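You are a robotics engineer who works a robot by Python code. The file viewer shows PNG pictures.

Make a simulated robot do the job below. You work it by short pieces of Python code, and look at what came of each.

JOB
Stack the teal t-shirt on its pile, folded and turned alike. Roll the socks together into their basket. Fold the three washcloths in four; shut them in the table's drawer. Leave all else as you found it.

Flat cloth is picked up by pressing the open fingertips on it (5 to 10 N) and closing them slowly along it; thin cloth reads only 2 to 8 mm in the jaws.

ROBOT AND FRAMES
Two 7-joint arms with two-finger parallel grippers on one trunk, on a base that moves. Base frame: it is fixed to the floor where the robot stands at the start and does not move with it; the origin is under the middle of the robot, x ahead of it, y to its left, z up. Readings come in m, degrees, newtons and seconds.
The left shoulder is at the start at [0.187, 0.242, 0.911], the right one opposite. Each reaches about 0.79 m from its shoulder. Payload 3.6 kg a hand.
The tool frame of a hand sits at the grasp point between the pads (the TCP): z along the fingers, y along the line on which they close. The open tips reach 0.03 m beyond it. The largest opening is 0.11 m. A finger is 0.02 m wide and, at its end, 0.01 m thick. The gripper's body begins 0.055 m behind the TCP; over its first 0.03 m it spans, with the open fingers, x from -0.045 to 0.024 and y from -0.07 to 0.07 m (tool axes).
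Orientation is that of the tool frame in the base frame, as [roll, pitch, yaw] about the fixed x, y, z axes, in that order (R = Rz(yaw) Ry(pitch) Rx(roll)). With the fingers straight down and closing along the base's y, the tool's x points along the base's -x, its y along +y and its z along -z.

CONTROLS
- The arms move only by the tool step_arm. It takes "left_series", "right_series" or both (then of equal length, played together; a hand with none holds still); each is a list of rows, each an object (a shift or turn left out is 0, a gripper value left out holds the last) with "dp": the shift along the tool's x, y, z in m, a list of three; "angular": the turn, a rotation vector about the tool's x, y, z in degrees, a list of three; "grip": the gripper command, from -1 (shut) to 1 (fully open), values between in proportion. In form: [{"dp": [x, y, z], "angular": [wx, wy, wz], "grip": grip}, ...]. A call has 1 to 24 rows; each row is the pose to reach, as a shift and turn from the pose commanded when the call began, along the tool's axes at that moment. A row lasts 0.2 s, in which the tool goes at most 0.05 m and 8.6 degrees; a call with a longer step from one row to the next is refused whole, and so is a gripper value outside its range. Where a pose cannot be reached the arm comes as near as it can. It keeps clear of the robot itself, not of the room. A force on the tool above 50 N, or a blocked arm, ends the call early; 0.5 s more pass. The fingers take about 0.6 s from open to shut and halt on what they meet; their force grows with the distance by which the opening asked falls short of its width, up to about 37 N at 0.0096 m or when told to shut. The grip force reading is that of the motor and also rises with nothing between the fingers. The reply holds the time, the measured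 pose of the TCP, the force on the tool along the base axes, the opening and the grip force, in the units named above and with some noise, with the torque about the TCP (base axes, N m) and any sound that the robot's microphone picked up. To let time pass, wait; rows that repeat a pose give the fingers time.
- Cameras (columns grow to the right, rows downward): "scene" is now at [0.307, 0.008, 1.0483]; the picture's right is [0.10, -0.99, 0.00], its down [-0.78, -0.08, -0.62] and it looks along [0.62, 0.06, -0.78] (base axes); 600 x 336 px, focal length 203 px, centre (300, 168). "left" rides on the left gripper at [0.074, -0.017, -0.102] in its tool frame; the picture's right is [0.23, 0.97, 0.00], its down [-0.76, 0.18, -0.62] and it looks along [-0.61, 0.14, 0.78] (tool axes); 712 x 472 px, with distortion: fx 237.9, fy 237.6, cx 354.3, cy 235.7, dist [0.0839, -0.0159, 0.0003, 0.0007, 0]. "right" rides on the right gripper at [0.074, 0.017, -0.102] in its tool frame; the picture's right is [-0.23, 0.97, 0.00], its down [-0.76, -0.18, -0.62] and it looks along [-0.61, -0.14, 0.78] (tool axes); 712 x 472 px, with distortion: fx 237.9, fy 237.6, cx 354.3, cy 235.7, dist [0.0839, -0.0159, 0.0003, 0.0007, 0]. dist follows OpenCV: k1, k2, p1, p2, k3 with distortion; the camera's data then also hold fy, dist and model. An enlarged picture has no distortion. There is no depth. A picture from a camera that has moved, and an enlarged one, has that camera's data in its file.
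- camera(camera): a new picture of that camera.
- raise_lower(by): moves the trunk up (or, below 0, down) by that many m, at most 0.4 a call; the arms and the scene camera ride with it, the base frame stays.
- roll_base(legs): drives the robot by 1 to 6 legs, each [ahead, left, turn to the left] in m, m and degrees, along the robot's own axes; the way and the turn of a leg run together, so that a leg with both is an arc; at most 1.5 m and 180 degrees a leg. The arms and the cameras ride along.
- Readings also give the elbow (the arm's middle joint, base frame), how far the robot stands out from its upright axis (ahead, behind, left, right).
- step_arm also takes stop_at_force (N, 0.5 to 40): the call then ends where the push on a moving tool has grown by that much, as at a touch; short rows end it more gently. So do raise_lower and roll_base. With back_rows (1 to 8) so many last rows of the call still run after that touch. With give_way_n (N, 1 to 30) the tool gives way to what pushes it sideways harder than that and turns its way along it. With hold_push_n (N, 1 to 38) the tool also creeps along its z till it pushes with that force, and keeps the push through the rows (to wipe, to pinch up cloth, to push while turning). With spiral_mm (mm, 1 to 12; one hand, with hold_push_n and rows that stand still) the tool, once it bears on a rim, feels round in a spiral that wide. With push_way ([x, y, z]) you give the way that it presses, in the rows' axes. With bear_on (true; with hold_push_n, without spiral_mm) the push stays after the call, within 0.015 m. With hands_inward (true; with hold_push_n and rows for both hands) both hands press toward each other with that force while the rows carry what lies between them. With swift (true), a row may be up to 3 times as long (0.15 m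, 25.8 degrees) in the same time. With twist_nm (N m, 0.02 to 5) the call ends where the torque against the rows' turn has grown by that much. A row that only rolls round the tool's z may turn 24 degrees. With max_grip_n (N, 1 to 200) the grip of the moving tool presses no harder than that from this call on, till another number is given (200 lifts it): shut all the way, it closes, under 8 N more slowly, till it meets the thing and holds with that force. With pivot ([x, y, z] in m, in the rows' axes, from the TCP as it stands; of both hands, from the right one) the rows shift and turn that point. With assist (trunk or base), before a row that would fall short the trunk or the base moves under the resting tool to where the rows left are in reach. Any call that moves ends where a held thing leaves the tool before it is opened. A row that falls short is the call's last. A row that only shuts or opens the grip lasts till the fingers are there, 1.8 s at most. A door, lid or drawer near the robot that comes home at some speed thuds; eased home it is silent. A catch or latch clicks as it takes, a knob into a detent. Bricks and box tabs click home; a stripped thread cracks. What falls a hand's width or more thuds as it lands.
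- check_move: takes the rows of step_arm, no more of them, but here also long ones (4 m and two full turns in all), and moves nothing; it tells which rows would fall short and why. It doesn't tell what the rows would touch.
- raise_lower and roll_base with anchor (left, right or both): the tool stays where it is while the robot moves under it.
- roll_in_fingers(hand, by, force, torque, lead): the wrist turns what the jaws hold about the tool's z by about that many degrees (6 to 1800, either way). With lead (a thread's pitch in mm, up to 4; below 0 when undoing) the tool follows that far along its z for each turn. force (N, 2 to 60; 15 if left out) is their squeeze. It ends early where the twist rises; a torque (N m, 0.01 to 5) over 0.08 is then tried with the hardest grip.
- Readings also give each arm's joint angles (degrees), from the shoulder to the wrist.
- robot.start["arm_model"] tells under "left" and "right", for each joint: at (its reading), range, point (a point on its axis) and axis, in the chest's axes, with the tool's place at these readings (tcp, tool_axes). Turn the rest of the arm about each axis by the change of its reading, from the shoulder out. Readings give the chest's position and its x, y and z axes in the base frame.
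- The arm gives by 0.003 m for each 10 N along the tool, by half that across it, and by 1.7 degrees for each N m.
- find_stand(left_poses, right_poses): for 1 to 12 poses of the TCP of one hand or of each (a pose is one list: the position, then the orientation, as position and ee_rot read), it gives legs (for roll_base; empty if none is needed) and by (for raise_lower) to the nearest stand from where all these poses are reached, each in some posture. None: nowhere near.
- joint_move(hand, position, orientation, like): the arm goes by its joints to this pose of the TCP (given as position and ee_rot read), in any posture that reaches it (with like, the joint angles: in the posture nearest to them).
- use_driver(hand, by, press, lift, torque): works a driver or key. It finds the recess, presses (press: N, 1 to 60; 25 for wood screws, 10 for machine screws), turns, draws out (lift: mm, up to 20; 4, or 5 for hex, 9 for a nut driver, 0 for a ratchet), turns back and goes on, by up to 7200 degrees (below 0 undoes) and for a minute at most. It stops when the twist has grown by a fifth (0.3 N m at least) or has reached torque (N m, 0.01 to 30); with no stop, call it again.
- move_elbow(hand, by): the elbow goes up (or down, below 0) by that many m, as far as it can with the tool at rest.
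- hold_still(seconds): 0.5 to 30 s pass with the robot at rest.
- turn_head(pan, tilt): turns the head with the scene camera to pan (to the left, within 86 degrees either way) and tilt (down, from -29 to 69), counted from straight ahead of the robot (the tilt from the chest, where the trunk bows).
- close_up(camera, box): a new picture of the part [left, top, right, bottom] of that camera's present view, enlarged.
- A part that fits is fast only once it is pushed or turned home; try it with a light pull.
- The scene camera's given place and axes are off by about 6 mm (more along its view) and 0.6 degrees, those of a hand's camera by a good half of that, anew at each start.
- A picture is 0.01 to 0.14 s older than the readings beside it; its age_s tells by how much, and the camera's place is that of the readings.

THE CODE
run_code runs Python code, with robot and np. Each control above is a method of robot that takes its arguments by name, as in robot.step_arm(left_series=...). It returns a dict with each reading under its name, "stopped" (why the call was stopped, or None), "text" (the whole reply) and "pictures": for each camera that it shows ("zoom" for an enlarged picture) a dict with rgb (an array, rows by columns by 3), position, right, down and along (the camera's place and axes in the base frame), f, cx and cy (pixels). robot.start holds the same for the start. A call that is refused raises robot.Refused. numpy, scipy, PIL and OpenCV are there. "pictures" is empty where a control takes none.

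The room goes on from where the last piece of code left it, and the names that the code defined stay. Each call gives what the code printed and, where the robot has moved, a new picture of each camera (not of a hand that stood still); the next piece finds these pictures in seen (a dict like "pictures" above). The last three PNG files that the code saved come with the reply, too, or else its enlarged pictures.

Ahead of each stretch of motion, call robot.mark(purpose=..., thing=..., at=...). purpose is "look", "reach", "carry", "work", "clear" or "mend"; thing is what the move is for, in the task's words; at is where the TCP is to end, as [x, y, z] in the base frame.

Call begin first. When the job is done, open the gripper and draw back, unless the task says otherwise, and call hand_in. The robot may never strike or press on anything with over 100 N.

Request:
begin()

```text
The code runs in /workdir/runs/start0.
time_s: 0.0
left_position: [0.4771, 0.2686, 0.8486]
left_ee_rot: [-179.6, 0.2, -179.8]
left_force: [0.0, 0.0, 0.0]
left_wrist_torque: [0.0, 0.0, 0.0]
left_width: 0.11
left_gripper_force: 0.1
left_joint angles: [13.2, 134.5, 26.2, 127.8, 151.8, -81.3, 70.3]
left_elbow: [0.2701, 0.455, 1.1251]
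right_position: [0.4587, -0.122, 0.8191]
right_ee_rot: [179.6, 0.1, 180.0]
right_force: [0.0, 0.0, 0.0]
right_wrist_torque: [0.0, 0.0, 0.0]
right_width: 0.11
right_gripper_force: 0.0
right_joint angles: [120.6, 35.9, -71.3, 129.1, -123.0, 130.6, -132.2]
right_elbow: [0.455, -0.4022, 0.9321]
trunk travel left (down, up): [-0.034, 0.73]
robot x, y, heading: [-0.0024, 0.0035, -0.3]
stands out: [0.53, 0.27, 0.53, 0.47]
chest position: [0.17, 0.0001, 0.92]
chest axes: [[0.8824, 0.0, -0.4705], [0.0, 1.0, -0.0001], [0.4705, 0.0, 0.8824]]
head pan, tilt: [5.7, 51.5]
at 0 s; pictures: scene, right, left
```

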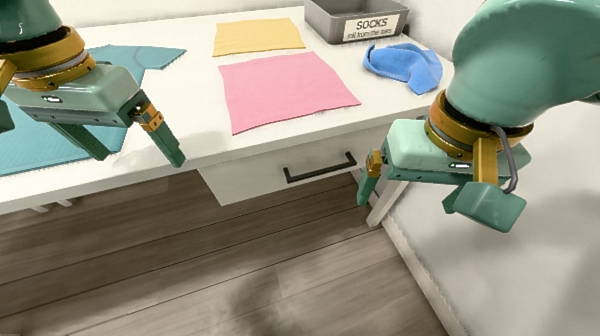

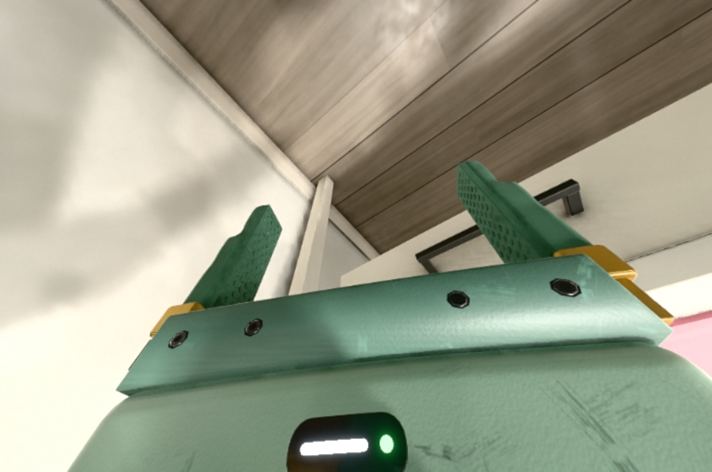

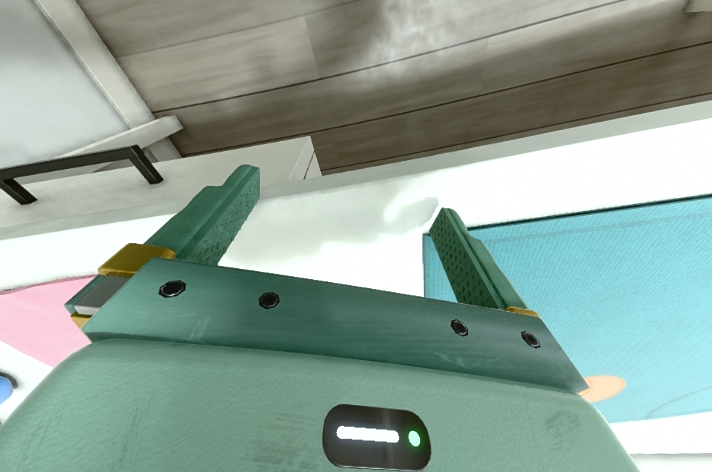

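```python
import json
s=robot.start
for k,v in s.items():
    if k not in('pictures',): print(k, v if k!='text' else '')
for k,p in s['pictures'].items():
    print(k,{a:(b if a!='rgb' else b.shape) for a,b in p.items()})
import os; print(os.getcwd(), os.listdir('.'))
print([m for m in dir(robot) if not m.startswith('_')])
```

```text
stopped None
text 
time_s 0.0
left_position [0.4771, 0.2686, 0.8486]
left_ee_rot [-179.6, 0.2, -179.8]
left_force [0.0, 0.0, 0.0]
left_wrist_torque [0.0, 0.0, 0.0]
left_width 0.11
left_gripper_force 0.1
left_joint angles [13.2, 134.5, 26.2, 127.8, 151.8, -81.3, 70.3]
left_elbow [0.2701, 0.455, 1.1251]
right_position [0.4587, -0.122, 0.8191]
right_ee_rot [179.6, 0.1, 180.0]
right_force [0.0, 0.0, 0.0]
right_wrist_torque [0.0, 0.0, 0.0]
right_width 0.11
right_gripper_force 0.0
right_joint angles [120.6, 35.9, -71.3, 129.1, -123.0, 130.6, -132.2]
right_elbow [0.455, -0.4022, 0.9321]
trunk travel left (down, up) [-0.034, 0.73]
robot x, y, heading [-0.0024, 0.0035, -0.3]
stands out [0.53, 0.27, 0.53, 0.47]
chest position [0.17, 0.0001, 0.92]
chest axes [[0.8824, 0.0, -0.4705], [0.0, 1.0, -0.0001], [0.4705, 0.0, 0.8824]]
head pan, tilt [5.7, 51.5]
arm_model {'left': {'at': [13.18, 134.53, 26.24, 127.78, 151.84, -81.31, 70.29], 'range': [[-66.0, 170.0], [-23.0, 147.0], [-147.0, 147.0], [2.0, 144.0], [-164.0, 164.0], [-164.0, 164.0], [-172.0, 172.0]], 'point': [[0.0192, 0.1736, 0.0], [0.0192, 0.2417, 0.0], [0.0041, 0.3084, 0.0639], [-0.0076, 0.455, 0.2279], [0.0705, 0.4031, 0.2516], [0.2137, 0.2696, 0.249], [0.2398, 0.2692, 0.2006]], 'axis': [[0.0, -1.0, 0.0], [0.9735, 0.0, 0.2289], [0.1605, -0.7129, -0.6827], [0.5768, 0.629, -0.5212], [-0.7314, 0.6818, 0.0134], [-0.9548, -0.2918, 0.056], [-0.4743, 0.0069, 0.8803]], 'slides': [False, False, False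, False, False, False, False], 'tcp': [0.3038, 0.2683, 0.0817], 'tool_axes': [[-0.8803, -0.0041, -0.4743], [-0.0003, 1.0, -0.008], [0.4743, -0.0069, -0.8803]]}, 'right': {'at': [120.55, 35.92, -71.34, 129.05, -122.98, 130.59, -132.19], 'range': [[-66.0, 170.0], [-23.0, 147.0], [-147.0, 147.0], [2.0, 144.0], [-164.0, 164.0], [-164.0, 164.0], [-172.0, 172.0]], 'point': [[0.0192, -0.1737, 0.0], [0.0192, -0.2418, 0.0], [0.0844, -0.2967, 0.0386], [0.2459, -0.4024, 0.1449], [0.2496, -0.3127, 0.1805], [0.2116, -0.1236, 0.2146], [0.2376, -0.1232, 0.1661]], 'axis': [[0.0, -1.0, 0.0], [0.509, 0.0001, -0.8608], [0.6971, -0.5867, 0.4121], [-0.6438, -0.2591, 0.72], [-0.1941, 0.9654, 0.174], [-0.3312, 0.5849, -0.7404], [0.4729, 0.0076, -0.8811]], 'slides': [False, False, False, False, False, False, False], 'tcp': [0.3014, -0.1221, 0.0472], 'tool_axes': [[-0.8811, -0.0008, -0.4729], [-0.0043, 1.0, 0.0063], [0.4729, 0.0076, -0.8811]]}}
scene {'position': array([0.307 , 0.008 , 1.0483]), 'right': array([ 0.1001, -0.995 ,  0.    ]), 'down': array([-0.7796, -0.0784, -0.6213]), 'along': array([ 0.6182,  0.0622, -0.7836]), 'f': 203.0, 'cx': 300.0, 'cy': 168.0, 'age_s': 0.047, 'rgb': (336, 600, 3)}
right {'position': array([ 0.3849, -0.1059,  0.9215]), 'right': array([0.2263, 0.974 , 0.0069]), 'down': array([ 0.7608, -0.1813,  0.6232]), 'along': array([ 0.6083, -0.1358, -0.782 ]), 'f': 237.9, 'cx': 354.3, 'cy': 235.7, 'fy': 237.6, 'dist': array([ 0.0839, -0.0159,  0.0003,  0.0007,  0.    ]), 'model': 'radial', 'age_s': 0.033, 'rgb': (472, 712, 3)}
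left {'position': array([0.4031, 0.2519, 0.9491]), 'right': array([-0.2313,  0.9728, -0.0079]), 'down': array([0.7589, 0.1855, 0.6242]), 'along': array([ 0.6087,  0.1384, -0.7812]), 'f': 237.9, 'cx': 354.3, 'cy': 235.7, 'fy': 237.6, 'dist': array([ 0.0839, -0.0159,  0.0003,  0.0007,  0.    ]), 'model': 'radial', 'age_s': 0.037, 'rgb': (472, 712, 3)}
/workdir/runs/start0 ['now.json', '.link', '.new', '.mark', '.shown', 'printed.txt', 'pics']
['Refused', 'start']
at 0 s; pictures: none, as the robot has not moved
```

```python
from PIL import Image
import cv2
def save(p,name,scale=1):
    im=Image.fromarray(np.asarray(p['rgb']).astype(np.uint8))
    if scale!=1: im=im.resize((int(im.width*scale),int(im.height*scale)),Image.LANCZOS)
    im.save(name)
P={}
P['s0']=robot.start['pictures']['scene']
robot.mark(purpose="look",thing="table with laundry",at=[0.477,0.269,0.849])
r=robot.turn_head(pan=45,tilt=35)
print(r['text'])
P['s1']=robot.camera(camera='scene')['pictures']['scene']
save(P['s1'],'a.png',2)
```

```text
time_s: 1.5
left_position: [0.4768, 0.2685, 0.849]
left_ee_rot: [-179.6, 0.2, -179.8]
left_force: [0.1, 0.1, -0.1]
left_wrist_torque: [-0.02, 0.01, 0.0]
left_width: 0.11
left_gripper_force: 0.0
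left_joint angles: [13.3, 134.5, 26.2, 127.8, 152.0, -81.4, 70.3]
left_elbow: [0.2701, 0.455, 1.1251]
right_position: [0.4589, -0.1222, 0.8189]
right_ee_rot: [179.6, 0.1, 180.0]
right_force: [0.0, 0.0, -0.1]
right_wrist_torque: [0.0, 0.0, 0.0]
right_width: 0.11
right_gripper_force: 0.1
right_joint angles: [120.5, 36.0, -71.4, 129.0, -123.0, 130.6, -132.2]
right_elbow: [0.455, -0.403, 0.9321]
trunk travel left (down, up): [-0.034, 0.73]
robot x, y, heading: [-0.0024, 0.0035, -0.3]
stands out: [0.53, 0.27, 0.53, 0.47]
chest position: [0.17, 0.0001, 0.92]
chest axes: [[0.8824, 0.0, -0.4705], [0.0, 1.0, -0.0001], [0.4705, 0.0001, 0.8824]]
head pan, tilt: [45.0, 35.0]
at 1 s; pictures: scene, a.png
```

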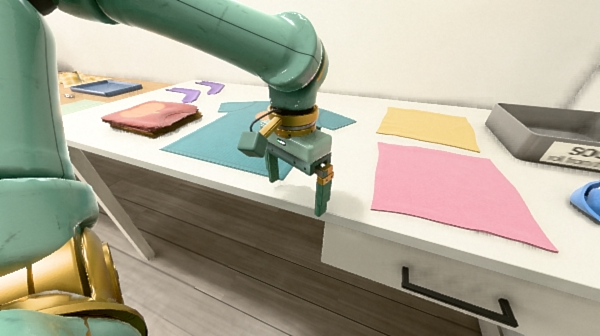

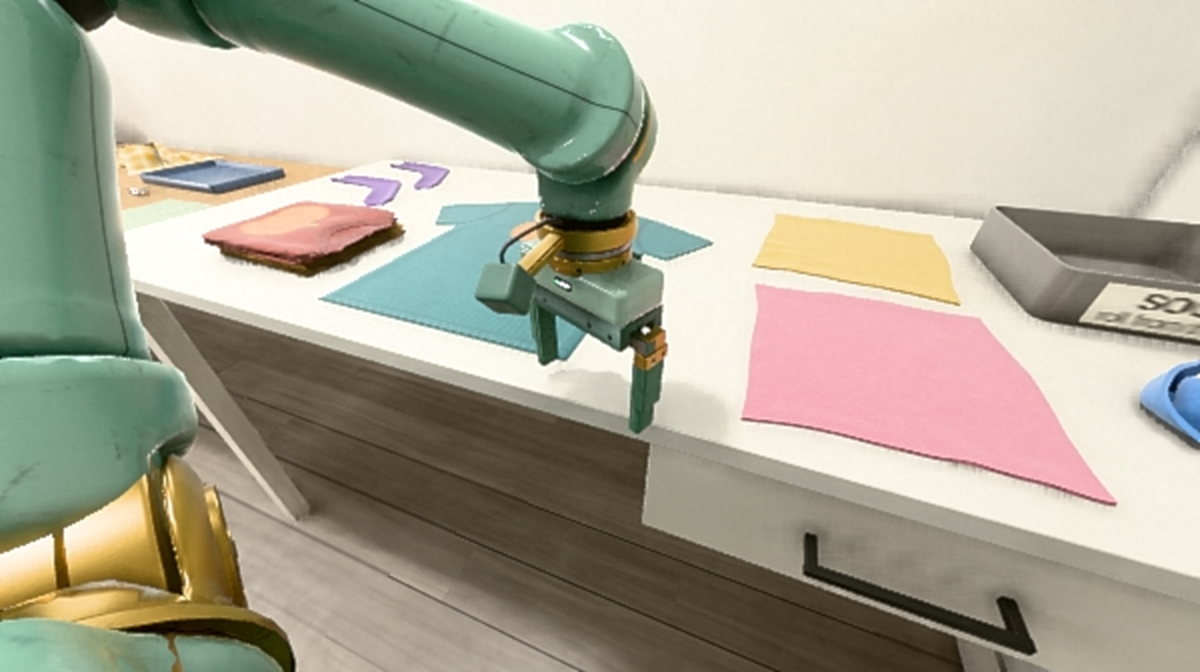

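```python
z1=robot.close_up(camera='scene',box=[80,70,240,160])['pictures']['zoom']; save(z1,'a.png')
z2=robot.close_up(camera='scene',box=[460,80,600,240])['pictures']['zoom']; save(z2,'b.png')
print({a:(b if a!='rgb' else b.shape) for a,b in z1.items()})
save(P['s0'],'c.png',2)
```

```text
{'position': array([0.2939, 0.0657, 1.0733]), 'right': array([ 7.071e-01, -7.071e-01, -5.000e-04]), 'down': array([-0.406 , -0.4054, -0.819 ]), 'along': array([ 0.5789,  0.5793, -0.5738]), 'f': 757.8, 'cx': 822.7, 'cy': 365.9, 'age_s': 0.037, 'rgb': (336, 600, 3)}
at 1 s; pictures: a.png, b.png, c.png
```

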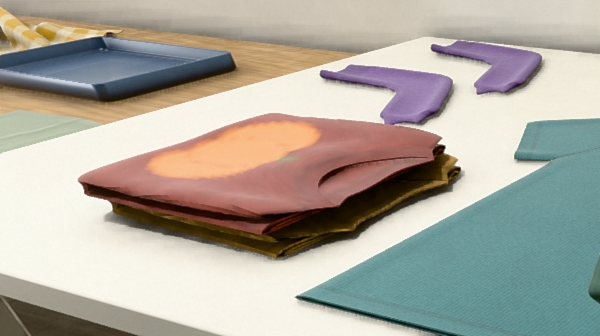

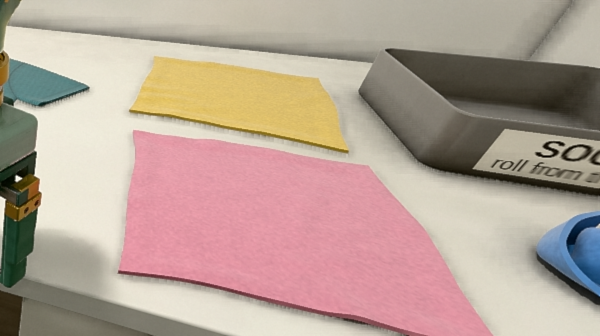

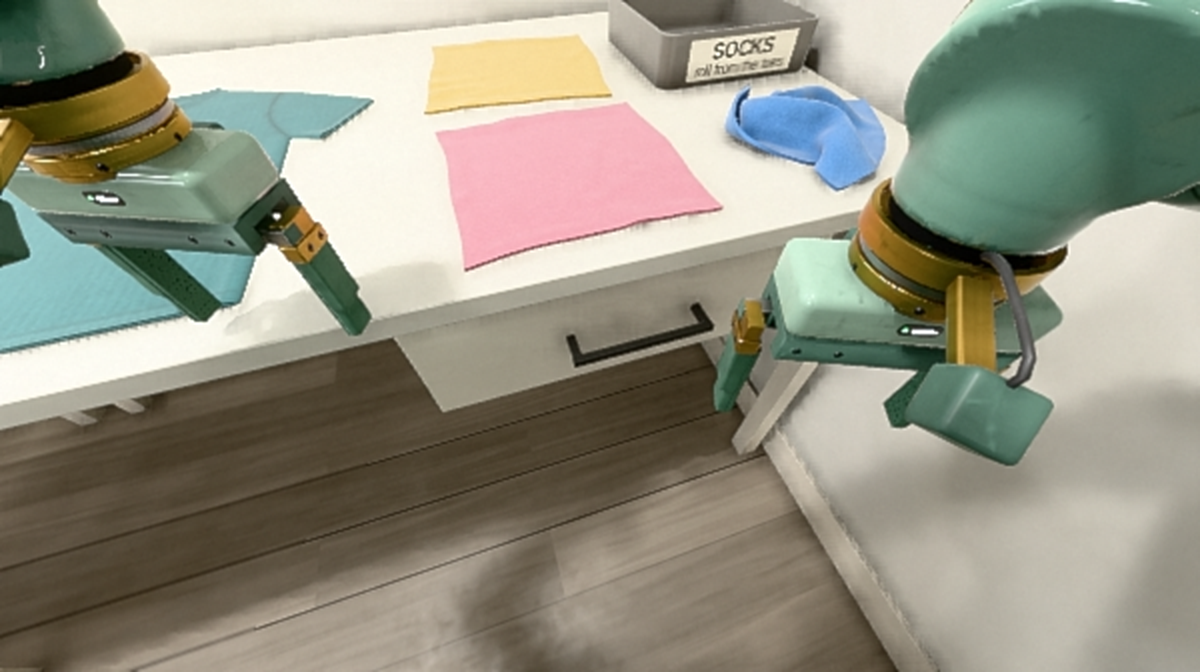

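```python
P['l0']=robot.start['pictures']['left']; P['r0']=robot.start['pictures']['right']
def ray(p,u,v):
    if 'dist' in p and p.get('dist') is not None:
        K=np.array([[p['f'],0,p['cx']],[0,p.get('fy',p['f']),p['cy']],[0,0,1]])
        x,y=cv2.undistortPointsIter(np.array([[[u,v]]],float),K,np.array(p['dist']),None,None,(3,50,1e-9))[0,0]
    else:
        x=(u-p['cx'])/p['f']; y=(v-p['cy'])/p['f']
    d=x*np.array(p['right'])+y*np.array(p['down'])+np.array(p['along'])
    return np.array(p['position']),d/np.linalg.norm(d)
def onz(p,u,v,z):
    o,d=ray(p,u,v); return o+d*(z-o[2])/d[2]
def tri(*obs):
    A=np.zeros((3,3));b=np.zeros(3);R=[]
    for p,u,v in obs:
        o,d=ray(p,u,v);M=np.eye(3)-np.outer(d,d);A+=M;b+=M@o;R.append((o,M))
    X=np.linalg.solve(A,b)
    return X.round(4),[round(float(np.linalg.norm(M@(X-o))),4) for o,M in R]
def proj(p,X):
    X=np.atleast_2d(np.array(X,float))-np.array(p['position'])
    zc=X@np.array(p['along']); x=X@np.array(p['right'])/zc; y=X@np.array(p['down'])/zc
    if 'dist' in p and p.get('dist') is not None:
        k1,k2,p1,p2,k3=p['dist']; r2=x*x+y*y; g=1+k1*r2+k2*r2*r2+k3*r2**3
        x,y=x*g+2*p1*x*y+p2*(r2+2*x*x), y*g+p1*(r2+2*y*y)+2*p2*x*y
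        bad=r2>4.5
    else: bad=np.zeros(len(x),bool)
    u=p['f']*x+p['cx']; v=p.get('fy',p['f'])*y+p['cy']
    u[(zc<=0)|bad]=-1e4; v[(zc<=0)|bad]=-1e4
    return np.stack([u,v],1)
print(tri((P['l0'],424,234),(P['s1'],283,180),(P['s0'],120,152)))
print('pink corner',tri((P['l0'],98,276),(P['s1'],371,209),(P['s0'],232.5,134.5)))
print('pink corner',tri((P['r0'],674,319),(P['s1'],371,209),(P['s0'],232.5,134.5)))
print('handle L',tri((P['r0'],574,183),(P['s1'],405,285),(P['s0'],288,181),(P['l0'],135,149)))
print('handle R',tri((P['r0'],418,256),(P['s1'],514,324),(P['s0'],355,163)))
print('drawer BL',tri((P['s1'],321,262),(P['s0'],222,205.5),(P['l0'],310,136)))
print('leg foot',tri((P['r0'],320,178),(P['s0'],371,226)))
```

```text
(array([0.5081, 0.3326, 0.7994]), [0.0026, 0.0035, 0.0015])
pink corner (array([0.529 , 0.1384, 0.8464]), [0.0119, 0.0069, 0.0096])
pink corner (array([0.6375, 0.1694, 0.7574]), [0.044, 0.0195, 0.0254])
handle L (array([0.5357, 0.0613, 0.7126]), [0.0058, 0.0037, 0.006, 0.0048])
handle R (array([ 0.5908, -0.0768,  0.7191]), [0.0017, 0.0022, 0.0031])
drawer BL (array([0.5127, 0.2147, 0.621 ]), [0.0023, 0.0026, 0.0027])
leg foot (array([ 0.8034, -0.3504, -0.0669]), [0.0031, 0.0031])
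at 1 s; pictures: none, as the robot has not moved
```

```python
def topdown(p,z,x0,x1,y0,y1,res=0.002,grid=0.1,frame=None):
    # up = +x, left = +y ; frame=(origin xy, angle deg) optional
    xs=np.arange(x1,x0,-res); ys=np.arange(y1,y0,-res)
    Y,X=np.meshgrid(ys,xs)
    pts=np.stack([X.ravel(),Y.ravel(),np.full(X.size,z)],1)
    if frame is not None:
        o,a=frame; c,s=np.cos(np.radians(a)),np.sin(np.radians(a))
        pts[:,:2]=pts[:,:2]@np.array([[c,s],[-s,c]])+np.array(o)
    uv=proj(p,pts).astype(np.float32)
    im=cv2.remap(np.asarray(p['rgb']).astype(np.uint8),uv[:,0].reshape(X.shape),uv[:,1].reshape(X.shape),cv2.INTER_CUBIC)
    if grid: im=addgrid(im,x0,x1,y0,y1,res,grid)
    return im
def addgrid(im,x0,x1,y0,y1,res,grid):
    im=np.ascontiguousarray(im); ov=im.copy()
    for x in np.arange(np.ceil(x0/grid)*grid,x1,grid):
        r=int(round((x1-x)/res)); cv2.line(ov,(0,r),(im.shape[1],r),(0,0,255),1)
    for y in np.arange(np.ceil(y0/grid)*grid,y1,grid):
        c=int(round((y1-y)/res)); cv2.line(ov,(c,0),(c,im.shape[0]),(0,0,255),1)
    im=cv2.addWeighted(ov,0.3,im,0.7,0)
    for x in np.arange(np.ceil(x0/grid)*grid,x1,grid):
        r=int(round((x1-x)/res)); cv2.putText(im,'%.2f'%x,(2,r-2),cv2.FONT_HERSHEY_SIMPLEX,0.4,(255,0,0),1)
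    for y in np.arange(np.ceil(y0/grid)*grid,y1,grid):
        c=int(round((y1-y)/res)); cv2.putText(im,'%.2f'%y,(c+2,12),cv2.FONT_HERSHEY_SIMPLEX,0.4,(255,0,0),1)
    return im
Image.fromarray(topdown(P['s1'],0.795,0,1.4,-0.6,1.8)).save('a.png')
Image.fromarray(topdown(P['s0'],0.795,0,1.4,-0.6,1.8)).save('b.png')
```

```text
at 1 s; pictures: a.png, b.png
```

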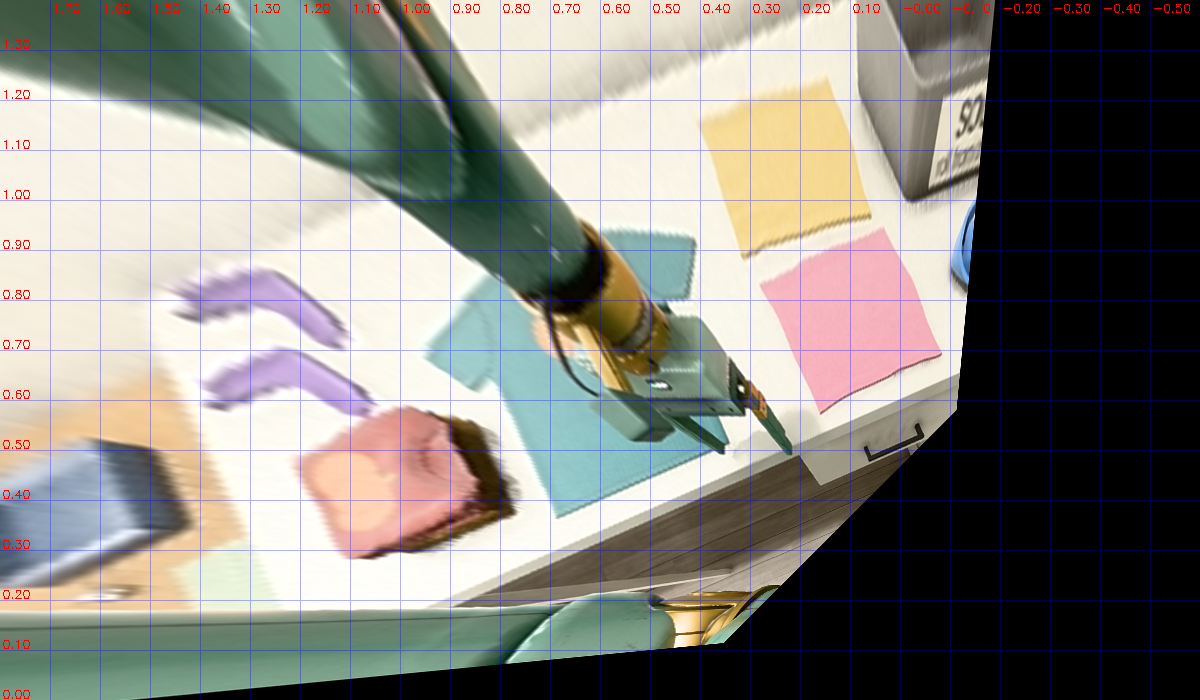

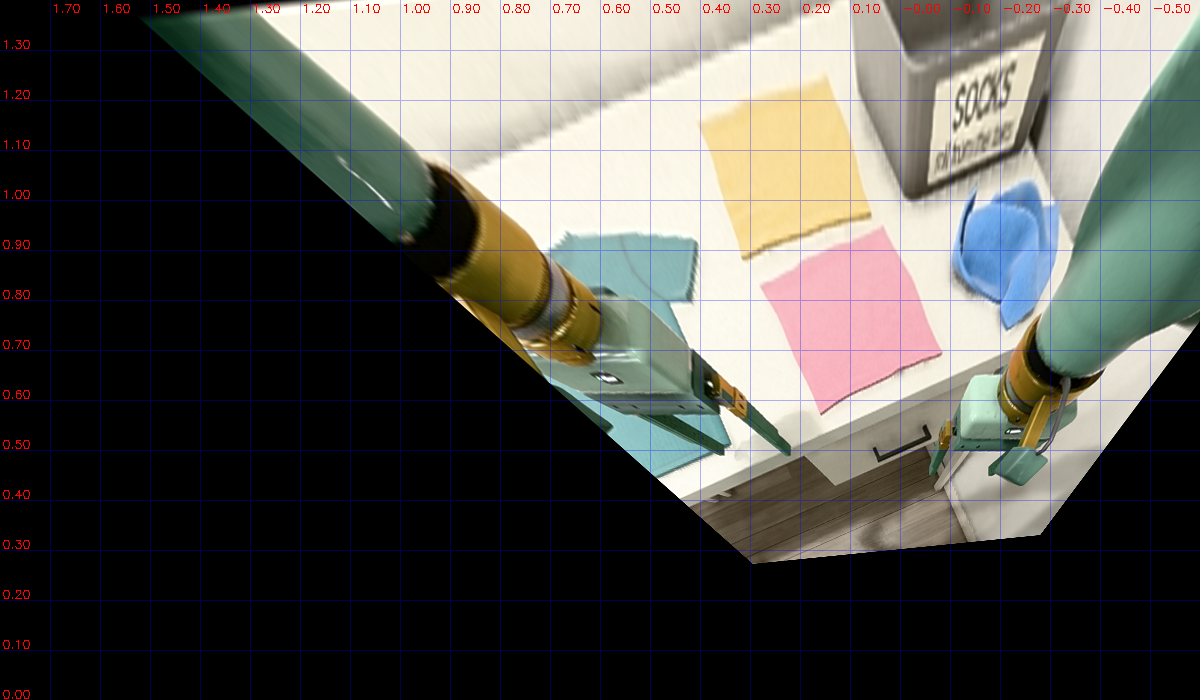

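```python
robot.mark(purpose="reach",thing="teal t-shirt",at=[0.477,0.269,1.149])
r=robot.raise_lower(by=0.30)
print(r['text'])
```

```text
time_s: 5.7
left_position: [0.4773, 0.2687, 1.148]
left_ee_rot: [-179.6, 0.3, -179.8]
left_force: [0.0, -0.4, -0.1]
left_wrist_torque: [0.04, -0.01, 0.0]
left_width: 0.11
left_gripper_force: 0.0
left_joint angles: [-27.0, 146.6, 29.8, 100.0, 156.4, -80.0, 55.8]
left_elbow: [0.2331, 0.4008, 1.4269]
right_position: [0.4585, -0.1219, 1.1182]
right_ee_rot: [179.7, 0.2, -179.8]
right_force: [-0.1, 0.2, -0.1]
right_wrist_torque: [-0.02, -0.02, 0.0]
right_width: 0.11
right_gripper_force: 0.0
right_joint angles: [116.8, 31.8, -99.1, 102.4, -107.0, 106.3, -145.0]
right_elbow: [0.3279, -0.382, 1.3101]
trunk travel left (down, up): [-0.334, 0.43]
robot x, y, heading: [-0.0024, 0.0035, -0.3]
stands out: [0.53, 0.27, 0.48, 0.45]
chest position: [0.0436, 0.0, 1.2205]
chest axes: [[0.9928, 0.0, -0.1195], [0.0, 1.0, 0.0], [0.1195, 0.0, 0.9928]]
head pan, tilt: [45.0, 35.0]
at 6 s; pictures: scene, right, left
```

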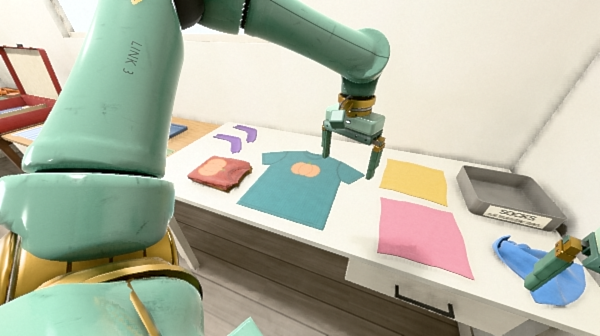

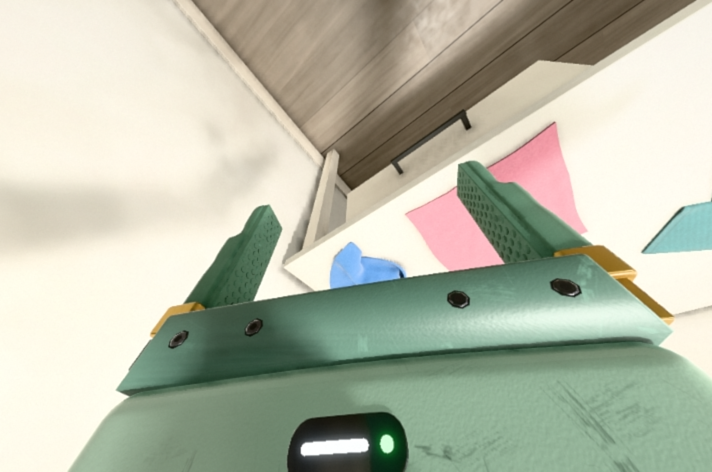

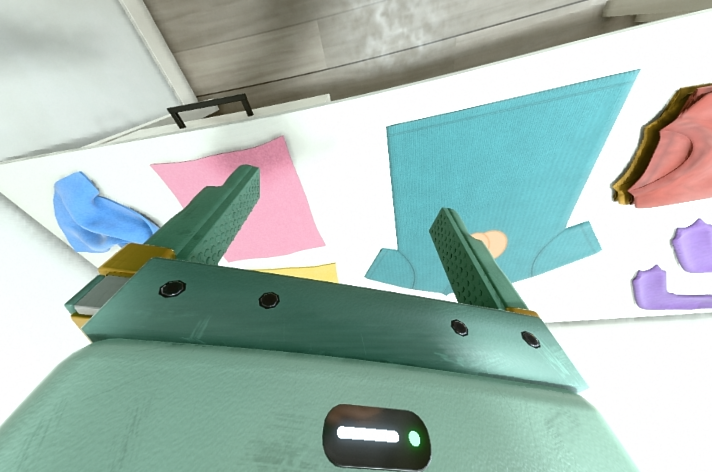

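```python
P['s2']=seen['scene'];P['l2']=seen['left'];P['r2']=seen['right']
z1=robot.close_up(camera='scene',box=[170,115,290,200])['pictures']['zoom']; save(z1,'a.png',2)
z2=robot.close_up(camera='left',box=[590,60,712,240])['pictures']['zoom']; save(z2,'b.png',1.5)
z3=robot.close_up(camera='scene',box=[230,140,380,235])['pictures']['zoom']; save(z3,'c.png',2)
P['z2shirt']=z3;P['z2pile']=z1
print(tri((P['l0'],424,234),(P['l2'],387,127),(P['s2'],323,229.5),(P['s1'],283,180),(P['s0'],120,152)))
print(tri((P['l2'],640,70),(P['s2'],237,203),(P['s1'],160,149)))
print(tri((P['l2'],284,136),(P['s2'],377,251),(P['s1'],371,209),(P['s0'],232.5,134.5),(P['r2'],556,122)))
print(tri((P['l2'],150,164),(P['s2'],474,279),(P['s1'],558,251.5),(P['s0'],361,104),(P['r2'],405,212)))
```

```text
(array([0.5065, 0.3306, 0.8033]), [0.0035, 0.0031, 0.0063, 0.0021, 0.0033])
(array([0.3609, 0.648 , 0.8148]), [0.0036, 0.0034, 0.0032])
(array([0.5554, 0.1572, 0.8165]), [0.0031, 0.0044, 0.0045, 0.0095, 0.011])
(array([ 0.6645, -0.0705,  0.8173]), [0.0028, 0.0048, 0.0017, 0.0067, 0.007])
at 6 s; pictures: a.png, b.png, c.png
```

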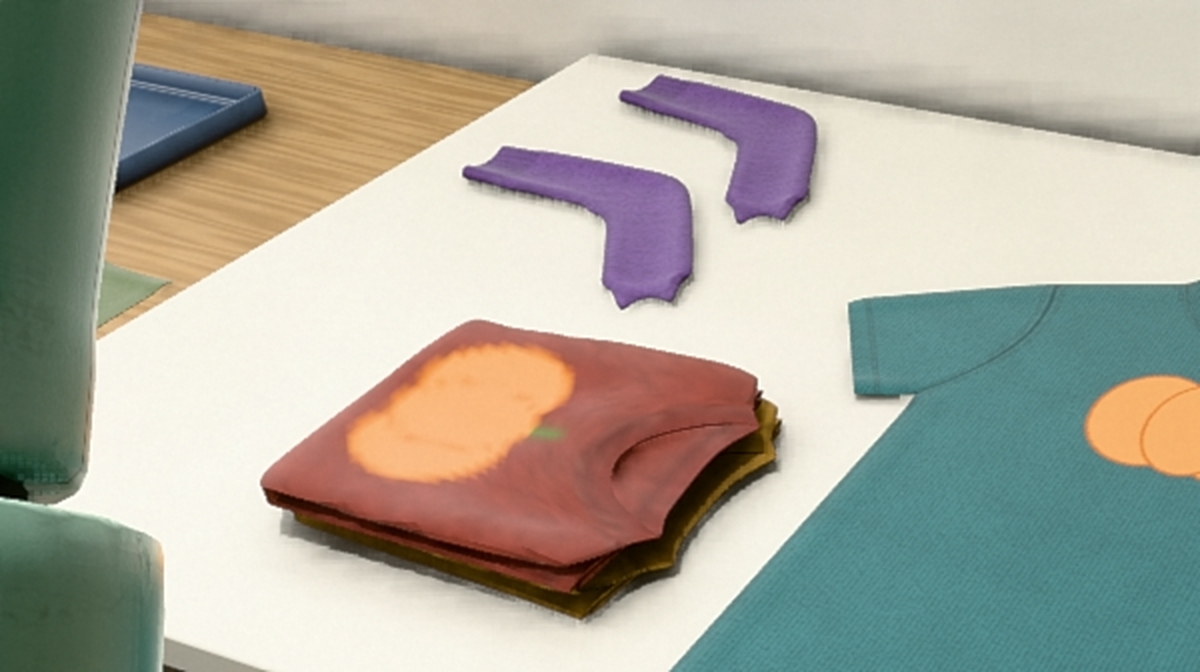

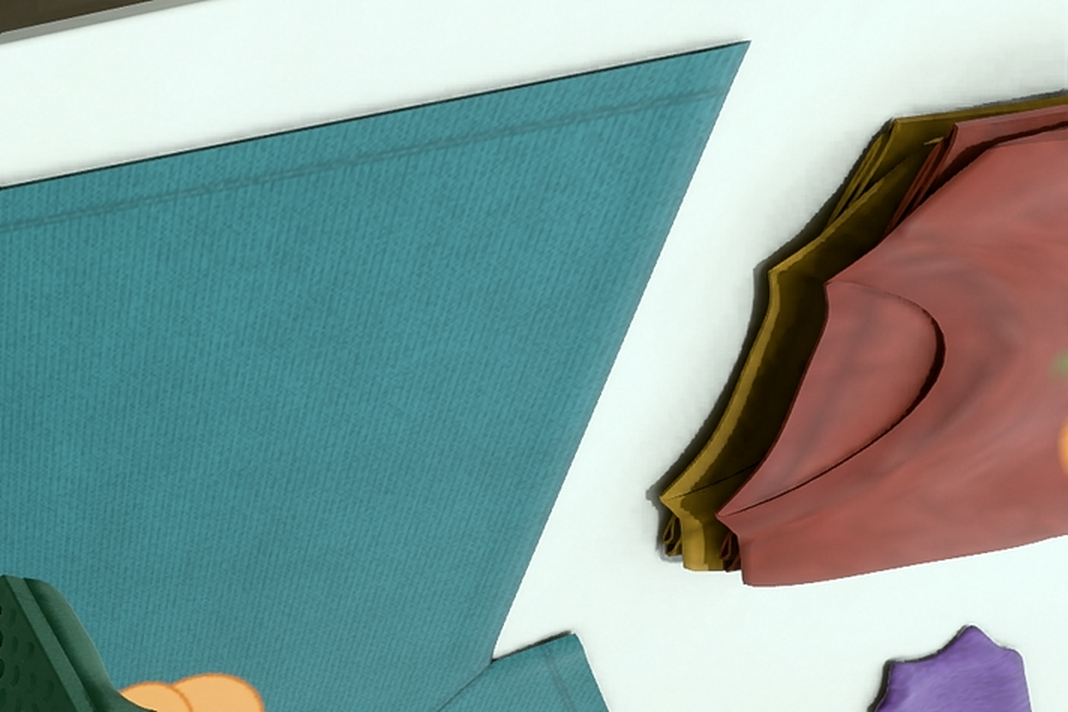

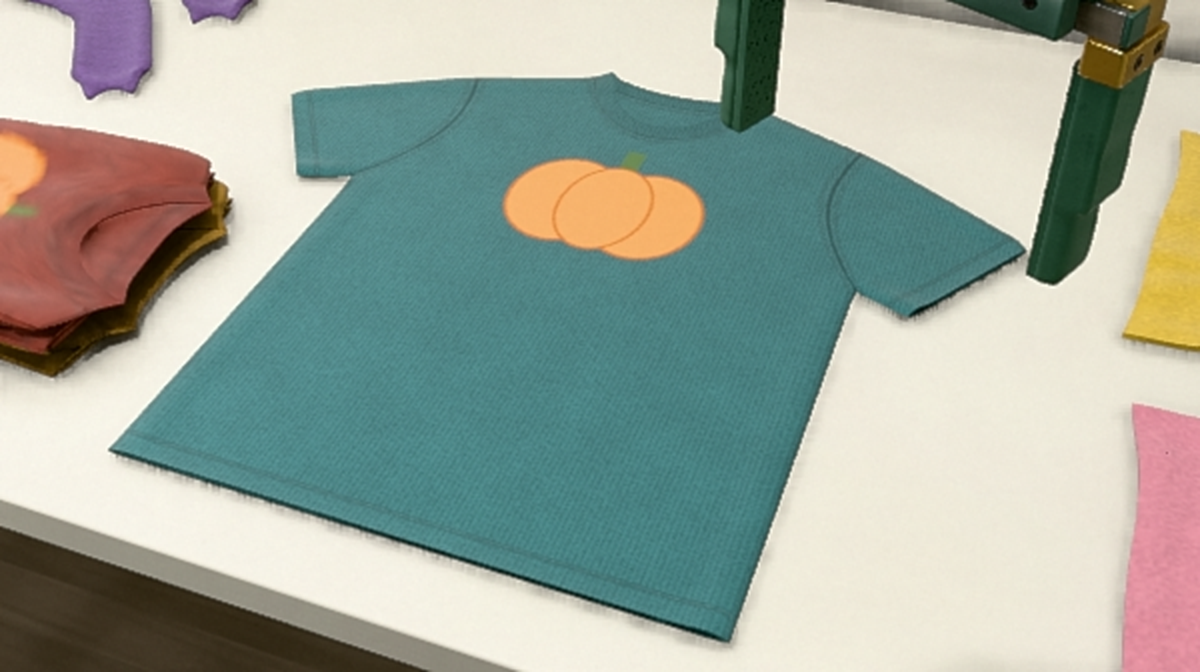

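```python
FR=((0,0),24.0)
Image.fromarray(topdown(P['s2'],0.808,0.4,1.4,-0.8,1.2,res=0.0015,frame=FR)).save('a.png')
Image.fromarray(topdown(P['l2'],0.808,0.4,1.4,-0.8,1.2,res=0.0015,frame=FR)).save('b.png')
```

```text
at 6 s; pictures: a.png, b.png
```

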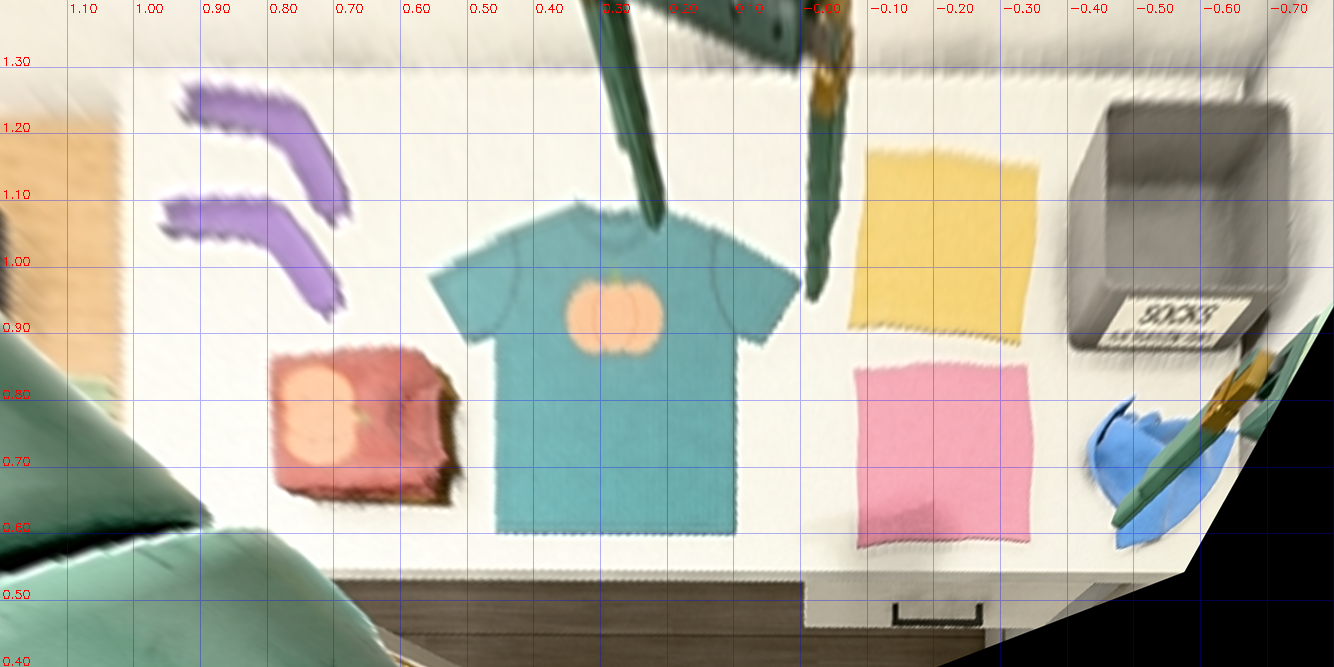

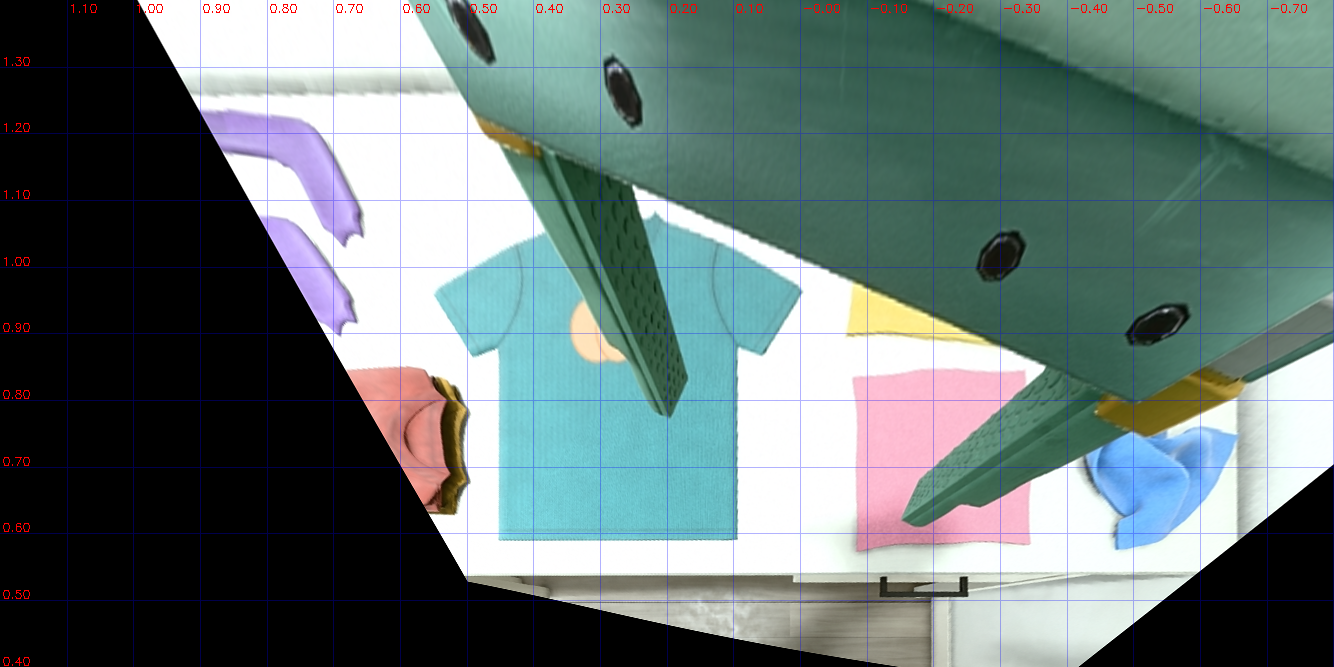

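```python
from scipy.spatial.transform import Rotation as Rot, Slerp
TA=24.0
RT=Rot.from_euler('z',TA,degrees=True)
def T2B(p): return RT.apply(np.array(p,float))
def B2T(p): return RT.inv().apply(np.array(p,float))
R0=Rot.from_euler('xyz',[180,0,180],degrees=True)
def ori(yaw=0,lean=0,leandir=0):
    # table-frame orientation: fingers down, closing along v at yaw=0; fingers lean by 'lean' deg toward heading leandir
    ax=np.array([np.sin(np.radians(leandir)),-np.cos(np.radians(leandir)),0])
    return Rot.from_rotvec(ax*np.radians(lean))*Rot.from_euler('z',yaw,degrees=True)*R0
def pose6(p,R): return [float(x) for x in T2B(p)]+[float(x) for x in (RT*R).as_euler('xyz',degrees=True)]
print(ori(0,30,0).apply([0,0,1]))
for u in [0.8,0.9,1.0,1.05,1.1,1.15,1.2]:
    try:
        r=robot.find_stand(left_poses=[pose6([u,0.45,0.84],ori())],right_poses=[pose6([u,0.1,0.84],ori())])
        print(u,{k:v for k,v in r.items() if k not in('pictures',)})
    except robot.Refused as e: print(u,e)
```

```text
[ 5.00000000e-01  1.22464680e-16 -8.66025404e-01]
0.8 {'stopped': None, 'text': 'legs: [[0.3, 0.3, 0.0]]\nby: -0.1', 'legs': [[0.3, 0.3, 0.0]], 'by': -0.1}
0.9 {'stopped': None, 'text': 'legs: [[0.3, 0.375, 0.0], [0.0, 0.0, 15.0]]\nby: -0.1', 'legs': [[0.3, 0.375, 0.0], [0.0, 0.0, 15.0]], 'by': -0.1}
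1.0 {'stopped': None, 'text': 'legs: [[0.3, 0.375, 0.0], [0.0, 0.0, 30.0]]\nby: -0.1', 'legs': [[0.3, 0.375, 0.0], [0.0, 0.0, 30.0]], 'by': -0.1}
1.05 {'stopped': None, 'text': 'legs: [[0.3, 0.375, 0.0], [0.0, 0.0, 30.0]]\nby: -0.1', 'legs': [[0.3, 0.375, 0.0], [0.0, 0.0, 30.0]], 'by': -0.1}
1.1 {'stopped': None, 'text': 'legs: None\nby: None', 'legs': None, 'by': None}
1.15 {'stopped': None, 'text': 'legs: None\nby: None', 'legs': None, 'by': None}
1.2 {'stopped': None, 'text': 'legs: None\nby: None', 'legs': None, 'by': None}
at 6 s; pictures: scene
```

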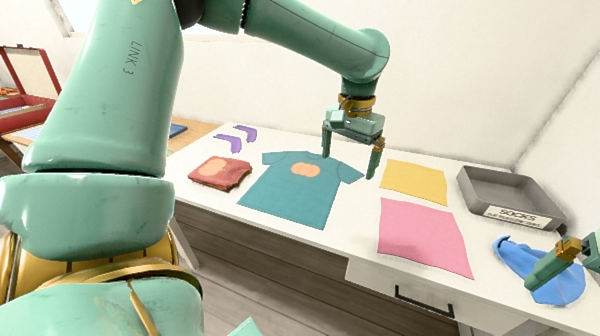

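```python
def stand(lp=None,rp=None):
    kw={}
    if lp: kw['left_poses']=[pose6(*a) for a in lp]
    if rp: kw['right_poses']=[pose6(*a) for a in rp]
    r=robot.find_stand(**kw)
    return r['legs'],r['by']
for u,v in [(0.8,0.9),(0.9,0.9),(1.0,0.9),(1.1,0.9),(1.2,0.9),(1.1,0.3),(1.2,0.3),(1.3,0.3),(1.0,-0.2),(1.1,-0.2),(1.2,-0.2),(1.3,-0.2),(0.3,1.6),(0.3,2.0)]:
    l,b=stand(lp=[([u,v,0.84],ori())])
    print(u,v,l,b, None if not l else B2T([l[0][0],l[0][1],0]).round(3))
```

```text
0.8 0.9 [[0.15, 0.45, 0.0]] -0.1 [0.32 0.35 0.  ]
0.9 0.9 [[0.15, 0.525, 0.0]] -0.1 [0.351 0.419 0.   ]
1.0 0.9 [[0.15, 0.675, 0.0]] -0.1 [0.412 0.556 0.   ]
1.1 0.9 [[0.075, 0.825, 0.0], [0.0, 0.0, -15.0]] -0.1 [0.404 0.723 0.   ]
1.2 0.9 [[0.075, 0.825, 0.0], [0.0, 0.0, -30.0]] -0.1 [0.404 0.723 0.   ]
1.1 0.3 [[0.3, 0.3, 0.0], [0.0, 0.0, -15.0]] -0.1 [0.396 0.152 0.   ]
1.2 0.3 [[0.3, 0.375, 0.0], [0.0, 0.0, -30.0]] -0.1 [0.427 0.221 0.   ]
1.3 0.3 None None None
1.0 -0.2 [[0.375, -0.075, 0.0]] -0.2 [ 0.312 -0.221  0.   ]
1.1 -0.2 [[0.45, -0.075, 0.0], [0.0, 0.0, -30.0]] -0.1 [ 0.381 -0.252  0.   ]
1.2 -0.2 None None None
1.3 -0.2 None None None
0.3 1.6 [[-0.375, 0.9, 0.0]] 0.0 [0.023 0.975 0.   ]
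0.3 2.0 [[-0.6, 1.2, 0.0], [0.0, 0.0, 15.0]] -0.2 [-0.06  1.34  0.  ]
at 6 s; pictures: scene
```

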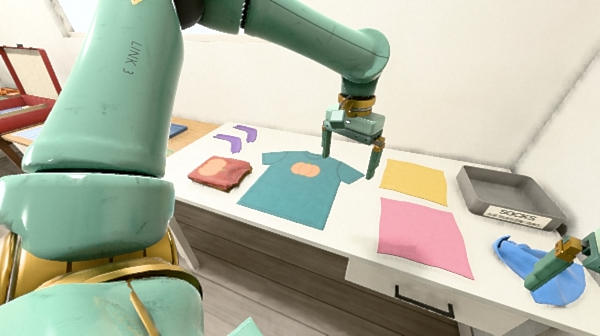

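```python
AM=robot.start['arm_model']
def fk(side,q):
    m=AM[side]; R=np.eye(3); t=np.zeros(3); pts=[];axs=[]
    for i in range(7):
        p=np.array(m['point'][i]);a=np.array(m['axis'][i]);a=a/np.linalg.norm(a)
        pts.append(R@p+t);axs.append(R@a)
        Ri=Rot.from_rotvec(a*np.radians(q[i]-m['at'][i])).as_matrix()
        t=R@(p-Ri@p)+t; R=R@Ri
    return R@np.array(m['tcp'])+t, R@np.array(m['tool_axes']).T, np.array(pts),np.array(axs)
def chest_of(r): return np.array(r['chest position']),np.array(r['chest axes']).T
S={'r':r}
r=robot.camera(camera='scene'); print(r.keys())
r=robot.check_move(left_series=[{'dp':[0,0,0.1]}]); print(r['text']); print(r.keys())
for side in('left','right'):
    rr=robot.start
    c,C=chest_of(rr); p,R,_,_=fk(side,rr[side+'_joint angles']); print(c+C@p,rr[side+'_position'],Rot.from_matrix(C@R).as_euler('xyz',degrees=True))
print(open('now.json').read()[:1500])
```

```text
dict_keys(['stopped', 'text', 'taken', 'pictures'])
every row is in reach
dict_keys(['stopped', 'text', 'every row is in reach', 'pictures'])
[0.47647927 0.26858258 0.84901169] [0.4771, 0.2686, 0.8486] [-179.60153012    0.25695016 -179.74535418]
[ 0.45807565 -0.12188412  0.82021074] [0.4587, -0.122, 0.8191] [ 179.55279064    0.25654986 -179.88549327]
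{"scene": "pics/034_scene", "right": "pics/034_right", "left": "pics/034_left"}
at 6 s; pictures: scene
```

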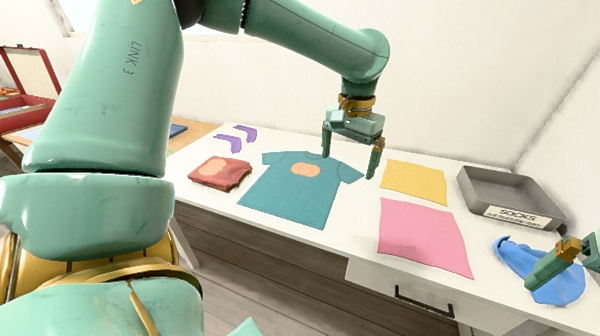

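```python
HB=[(0.92,28.07),(1.2205,6.86)]
def chestT(bu,bv,hd,cz):
    # chest pose in table frame; hd = heading relative to table
    hb=np.array(sorted(HB)); bow=np.interp(cz,hb[:,0],hb[:,1]) if cz<=hb[-1,0] else max(0,hb[-1,1]-(cz-hb[-1,0])*70)
    Rz=Rot.from_euler('z',hd,degrees=True)
    c=np.array([bu,bv,0])+Rz.apply([0.363*np.sin(np.radians(bow)),0,cz])
    return c,(Rz*Rot.from_euler('y',bow,degrees=True)).as_matrix()
def ik(side,ch,p,R,q0,it=80,center=0.0):
    c,C=ch; pt=C.T@(np.array(p)-c); Rt=C.T@R.as_matrix()
    rg=np.array(AM[side]['range']); q=np.array(q0,float)
    for k in range(it):
        pp,RR,pts,axs=fk(side,q)
        e=np.r_[pt-pp,0.25*Rot.from_matrix(Rt@RR.T).as_rotvec()]
        if np.linalg.norm(e)<3e-4 and (center==0 or k>25): break
        J=np.vstack([np.cross(axs,pp-pts).T,0.25*axs.T])
        free=np.ones(7,bool)
        for _ in range(3):
            Jf=J*free
            Ji=Jf.T@np.linalg.inv(Jf@Jf.T+1e-4*np.eye(6))
            dq=Ji@e
            if center and k<25:
                mid=rg.mean(1);hw=(rg[:,1]-rg[:,0])/2
                dq+=(np.eye(7)-Ji@Jf)@(-center*((q-mid)/hw)**5*free)
            dq=np.degrees(dq); m=np.abs(dq).max()
            if m>15: dq*=15/m
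            hit=((q+dq<rg[:,0]+1)|(q+dq>rg[:,1]-1))&free
            if not hit.any(): break
            free&=~hit
        q=np.clip(q+dq,rg[:,0]+1,rg[:,1]-1)
    pp,RR,pts,axs=fk(side,q)
    err=np.linalg.norm(np.r_[pt-pp,0.25*Rot.from_matrix(Rt@RR.T).as_rotvec()])
    return q,err,c+C@pts[3]
def track(side,ch,poses,q0,n=6,verbose=True):
    q=np.array(q0,float); c,C=ch; pp,RR,_,_=fk(side,q); p0=c+C@pp; Ra=Rot.from_matrix(C@RR)
    worst=0
    for p,R in poses:
        sl=Slerp([0,1],Rot.concatenate([Ra,R])); w=0
        for t in np.linspace(0,1,n+1)[1:]:
            q,err,el=ik(side,ch,p0+(np.array(p)-p0)*t,sl(t),q,center=0.1); w=max(w,err)
        if verbose: print(side,np.round(p,2),'err %.3f'%w,q.round(0),'elb',el.round(2))
        p0=np.array(p);Ra=R; worst=max(worst,w)
    return q,worst
qL=[-27.0,146.6,29.8,100.0,156.4,-80.0,55.8]; qR=[116.8,31.8,-99.1,102.4,-107.0,106.3,-145.0]
ch=chestT(0.2,0.274,0,1.12)
for side,q0,sg in(('left',qL,1),('right',qR,-1)):
  for yw in (-90,90):
    print(side,yw)
    v=0.274+sg*0.16
    q,_=track(side,ch,[([0.62,v,0.95],ori(yw/2)),([0.62,v,0.84],ori(yw)),([0.68,v,1.1],ori(yw,10)),([0.65,v,1.32],ori(yw,30)),([0.85,v,1.08],ori(yw,15))],q0)
    q,_=track(side,chestT(0.37,0.274,0,1.12),[([0.9,v,1.05],ori(yw,15)),([1.06,v,0.85],ori(yw,10))],q)
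```

```text
left -90
left [0.62 0.43 0.95] err 0.000 [-43. 142.  58. 126. 128. -80.  55.] elb [0.53 0.69 1.24]
left [0.62 0.43 0.84] err 0.000 [-57. 146.  50. 124. 106. -67.  13.] elb [0.57 0.67 1.19]
left [0.68 0.43 1.1 ] err 0.000 [-32. 142.  68. 111. 145. -98.   6.] elb [0.5  0.68 1.29]
left [0.65 0.43 1.32] err 0.000 [ -14.  146.   82.   94.  159. -122.   12.] elb [0.44 0.67 1.36]
left [0.85 0.43 1.08] err 0.037 [ -56.  146.   84.   84.  125. -100.  -10.] elb [0.56 0.67 1.21]
left [0.9  0.43 1.05] err 0.000 [-40. 144.  66. 108. 130. -89.   2.] elb [0.7  0.68 1.26]
left [1.06 0.43 0.85] err 0.094 [-58. 146.  52.  88. 112. -55. -25.] elb [0.74 0.67 1.18]
left 90
left [0.62 0.43 0.95] err 0.000 [-38. 144.  52. 126. 129. -74. 141.] elb [0.53 0.68 1.26]
left [0.62 0.43 0.84] err 0.045 [-48. 146.  38. 120. 118. -52. 166.] elb [0.55 0.68 1.22]
left [0.68 0.43 1.1 ] err 0.040 [-17. 146.  48. 112. 150. -80. 166.] elb [0.46 0.67 1.34]
left [0.65 0.43 1.32] err 0.028 [  4. 146.  56.  98. 159. -96. 166.] elb [0.37 0.67 1.38]
left [0.85 0.43 1.08] err 0.039 [ -58.  146.   87.   82.  124. -100.  166.] elb [0.57 0.67 1.2 ]
left [0.9  0.43 1.05] err 0.017 [-30. 146.  52. 108. 134. -75. 169.] elb [0.68 0.67 1.3 ]
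left [1.06 0.43 0.85] err 0.084 [-63. 146.  58.  86. 110. -59. 156.] elb [0.74 0.67 1.16]
right -90
right [0.62 0.11 0.95] err 0.000 [ 118.   44. -101.  126. -113.  100.  -85.] elb [ 0.54 -0.16  1.17]
right [0.62 0.11 0.84] err 0.000 [ 103.   42. -107.  124. -127.   91.  -34.] elb [ 0.55 -0.16  1.1 ]
right [0.68 0.11 1.1 ] err 0.000 [ 135.   40.  -96.  111. -109.  112.  -57.] elb [ 0.53 -0.15  1.25]
right [0.65 0.11 1.32] err 0.000 [ 159.   34.  -89.   94. -115.  130.  -75.] elb [ 0.46 -0.12  1.34]
right [0.85 0.11 1.08] err 0.000 [ 127.   24. -102.   71. -111.  102.  -76.] elb [ 0.58 -0.07  1.23]
right [0.9  0.11 1.05] err 0.000 [ 129.   39.  -99.  108. -115.  102.  -54.] elb [ 0.71 -0.14  1.22]
right [1.06 0.11 0.85] err 0.000 [ 102.   17. -104.   53. -112.   82.  -75.] elb [ 0.78 -0.03  1.1 ]
right 90
right [0.62 0.11 0.95] err 0.000 [ 134.   40. -119.  126. -100.   84. -171.] elb [ 0.54 -0.15  1.23]
right [0.62 0.11 0.84] err 0.042 [ 134.   19. -146.  131. -117.   46. -171.] elb [ 0.58 -0.05  1.25]
right [0.68 0.11 1.1 ] err 0.139 [ 164.   21. -146.  133. -108.   41. -171.] elb [ 0.48 -0.06  1.36]
right [0.65 0.11 1.32] err 0.207 [ 164.   37. -101.  133. -116.   86. -171.] elb [ 0.44 -0.13  1.34]
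right [0.85 0.11 1.08] err 0.193 [ 164.   16. -144.  118. -109.   43. -171.] elb [ 0.48 -0.04  1.37]
right [0.9  0.11 1.05] err 0.103 [ 164.   18. -144.  129. -109.   44. -171.] elb [ 0.65 -0.05  1.37]
right [1.06 0.11 0.85] err 0.122 [ 122.   17. -144.   92. -128.   35. -171.] elb [ 0.77 -0.04  1.19]
at 6 s; pictures: none, as the robot has not moved
```

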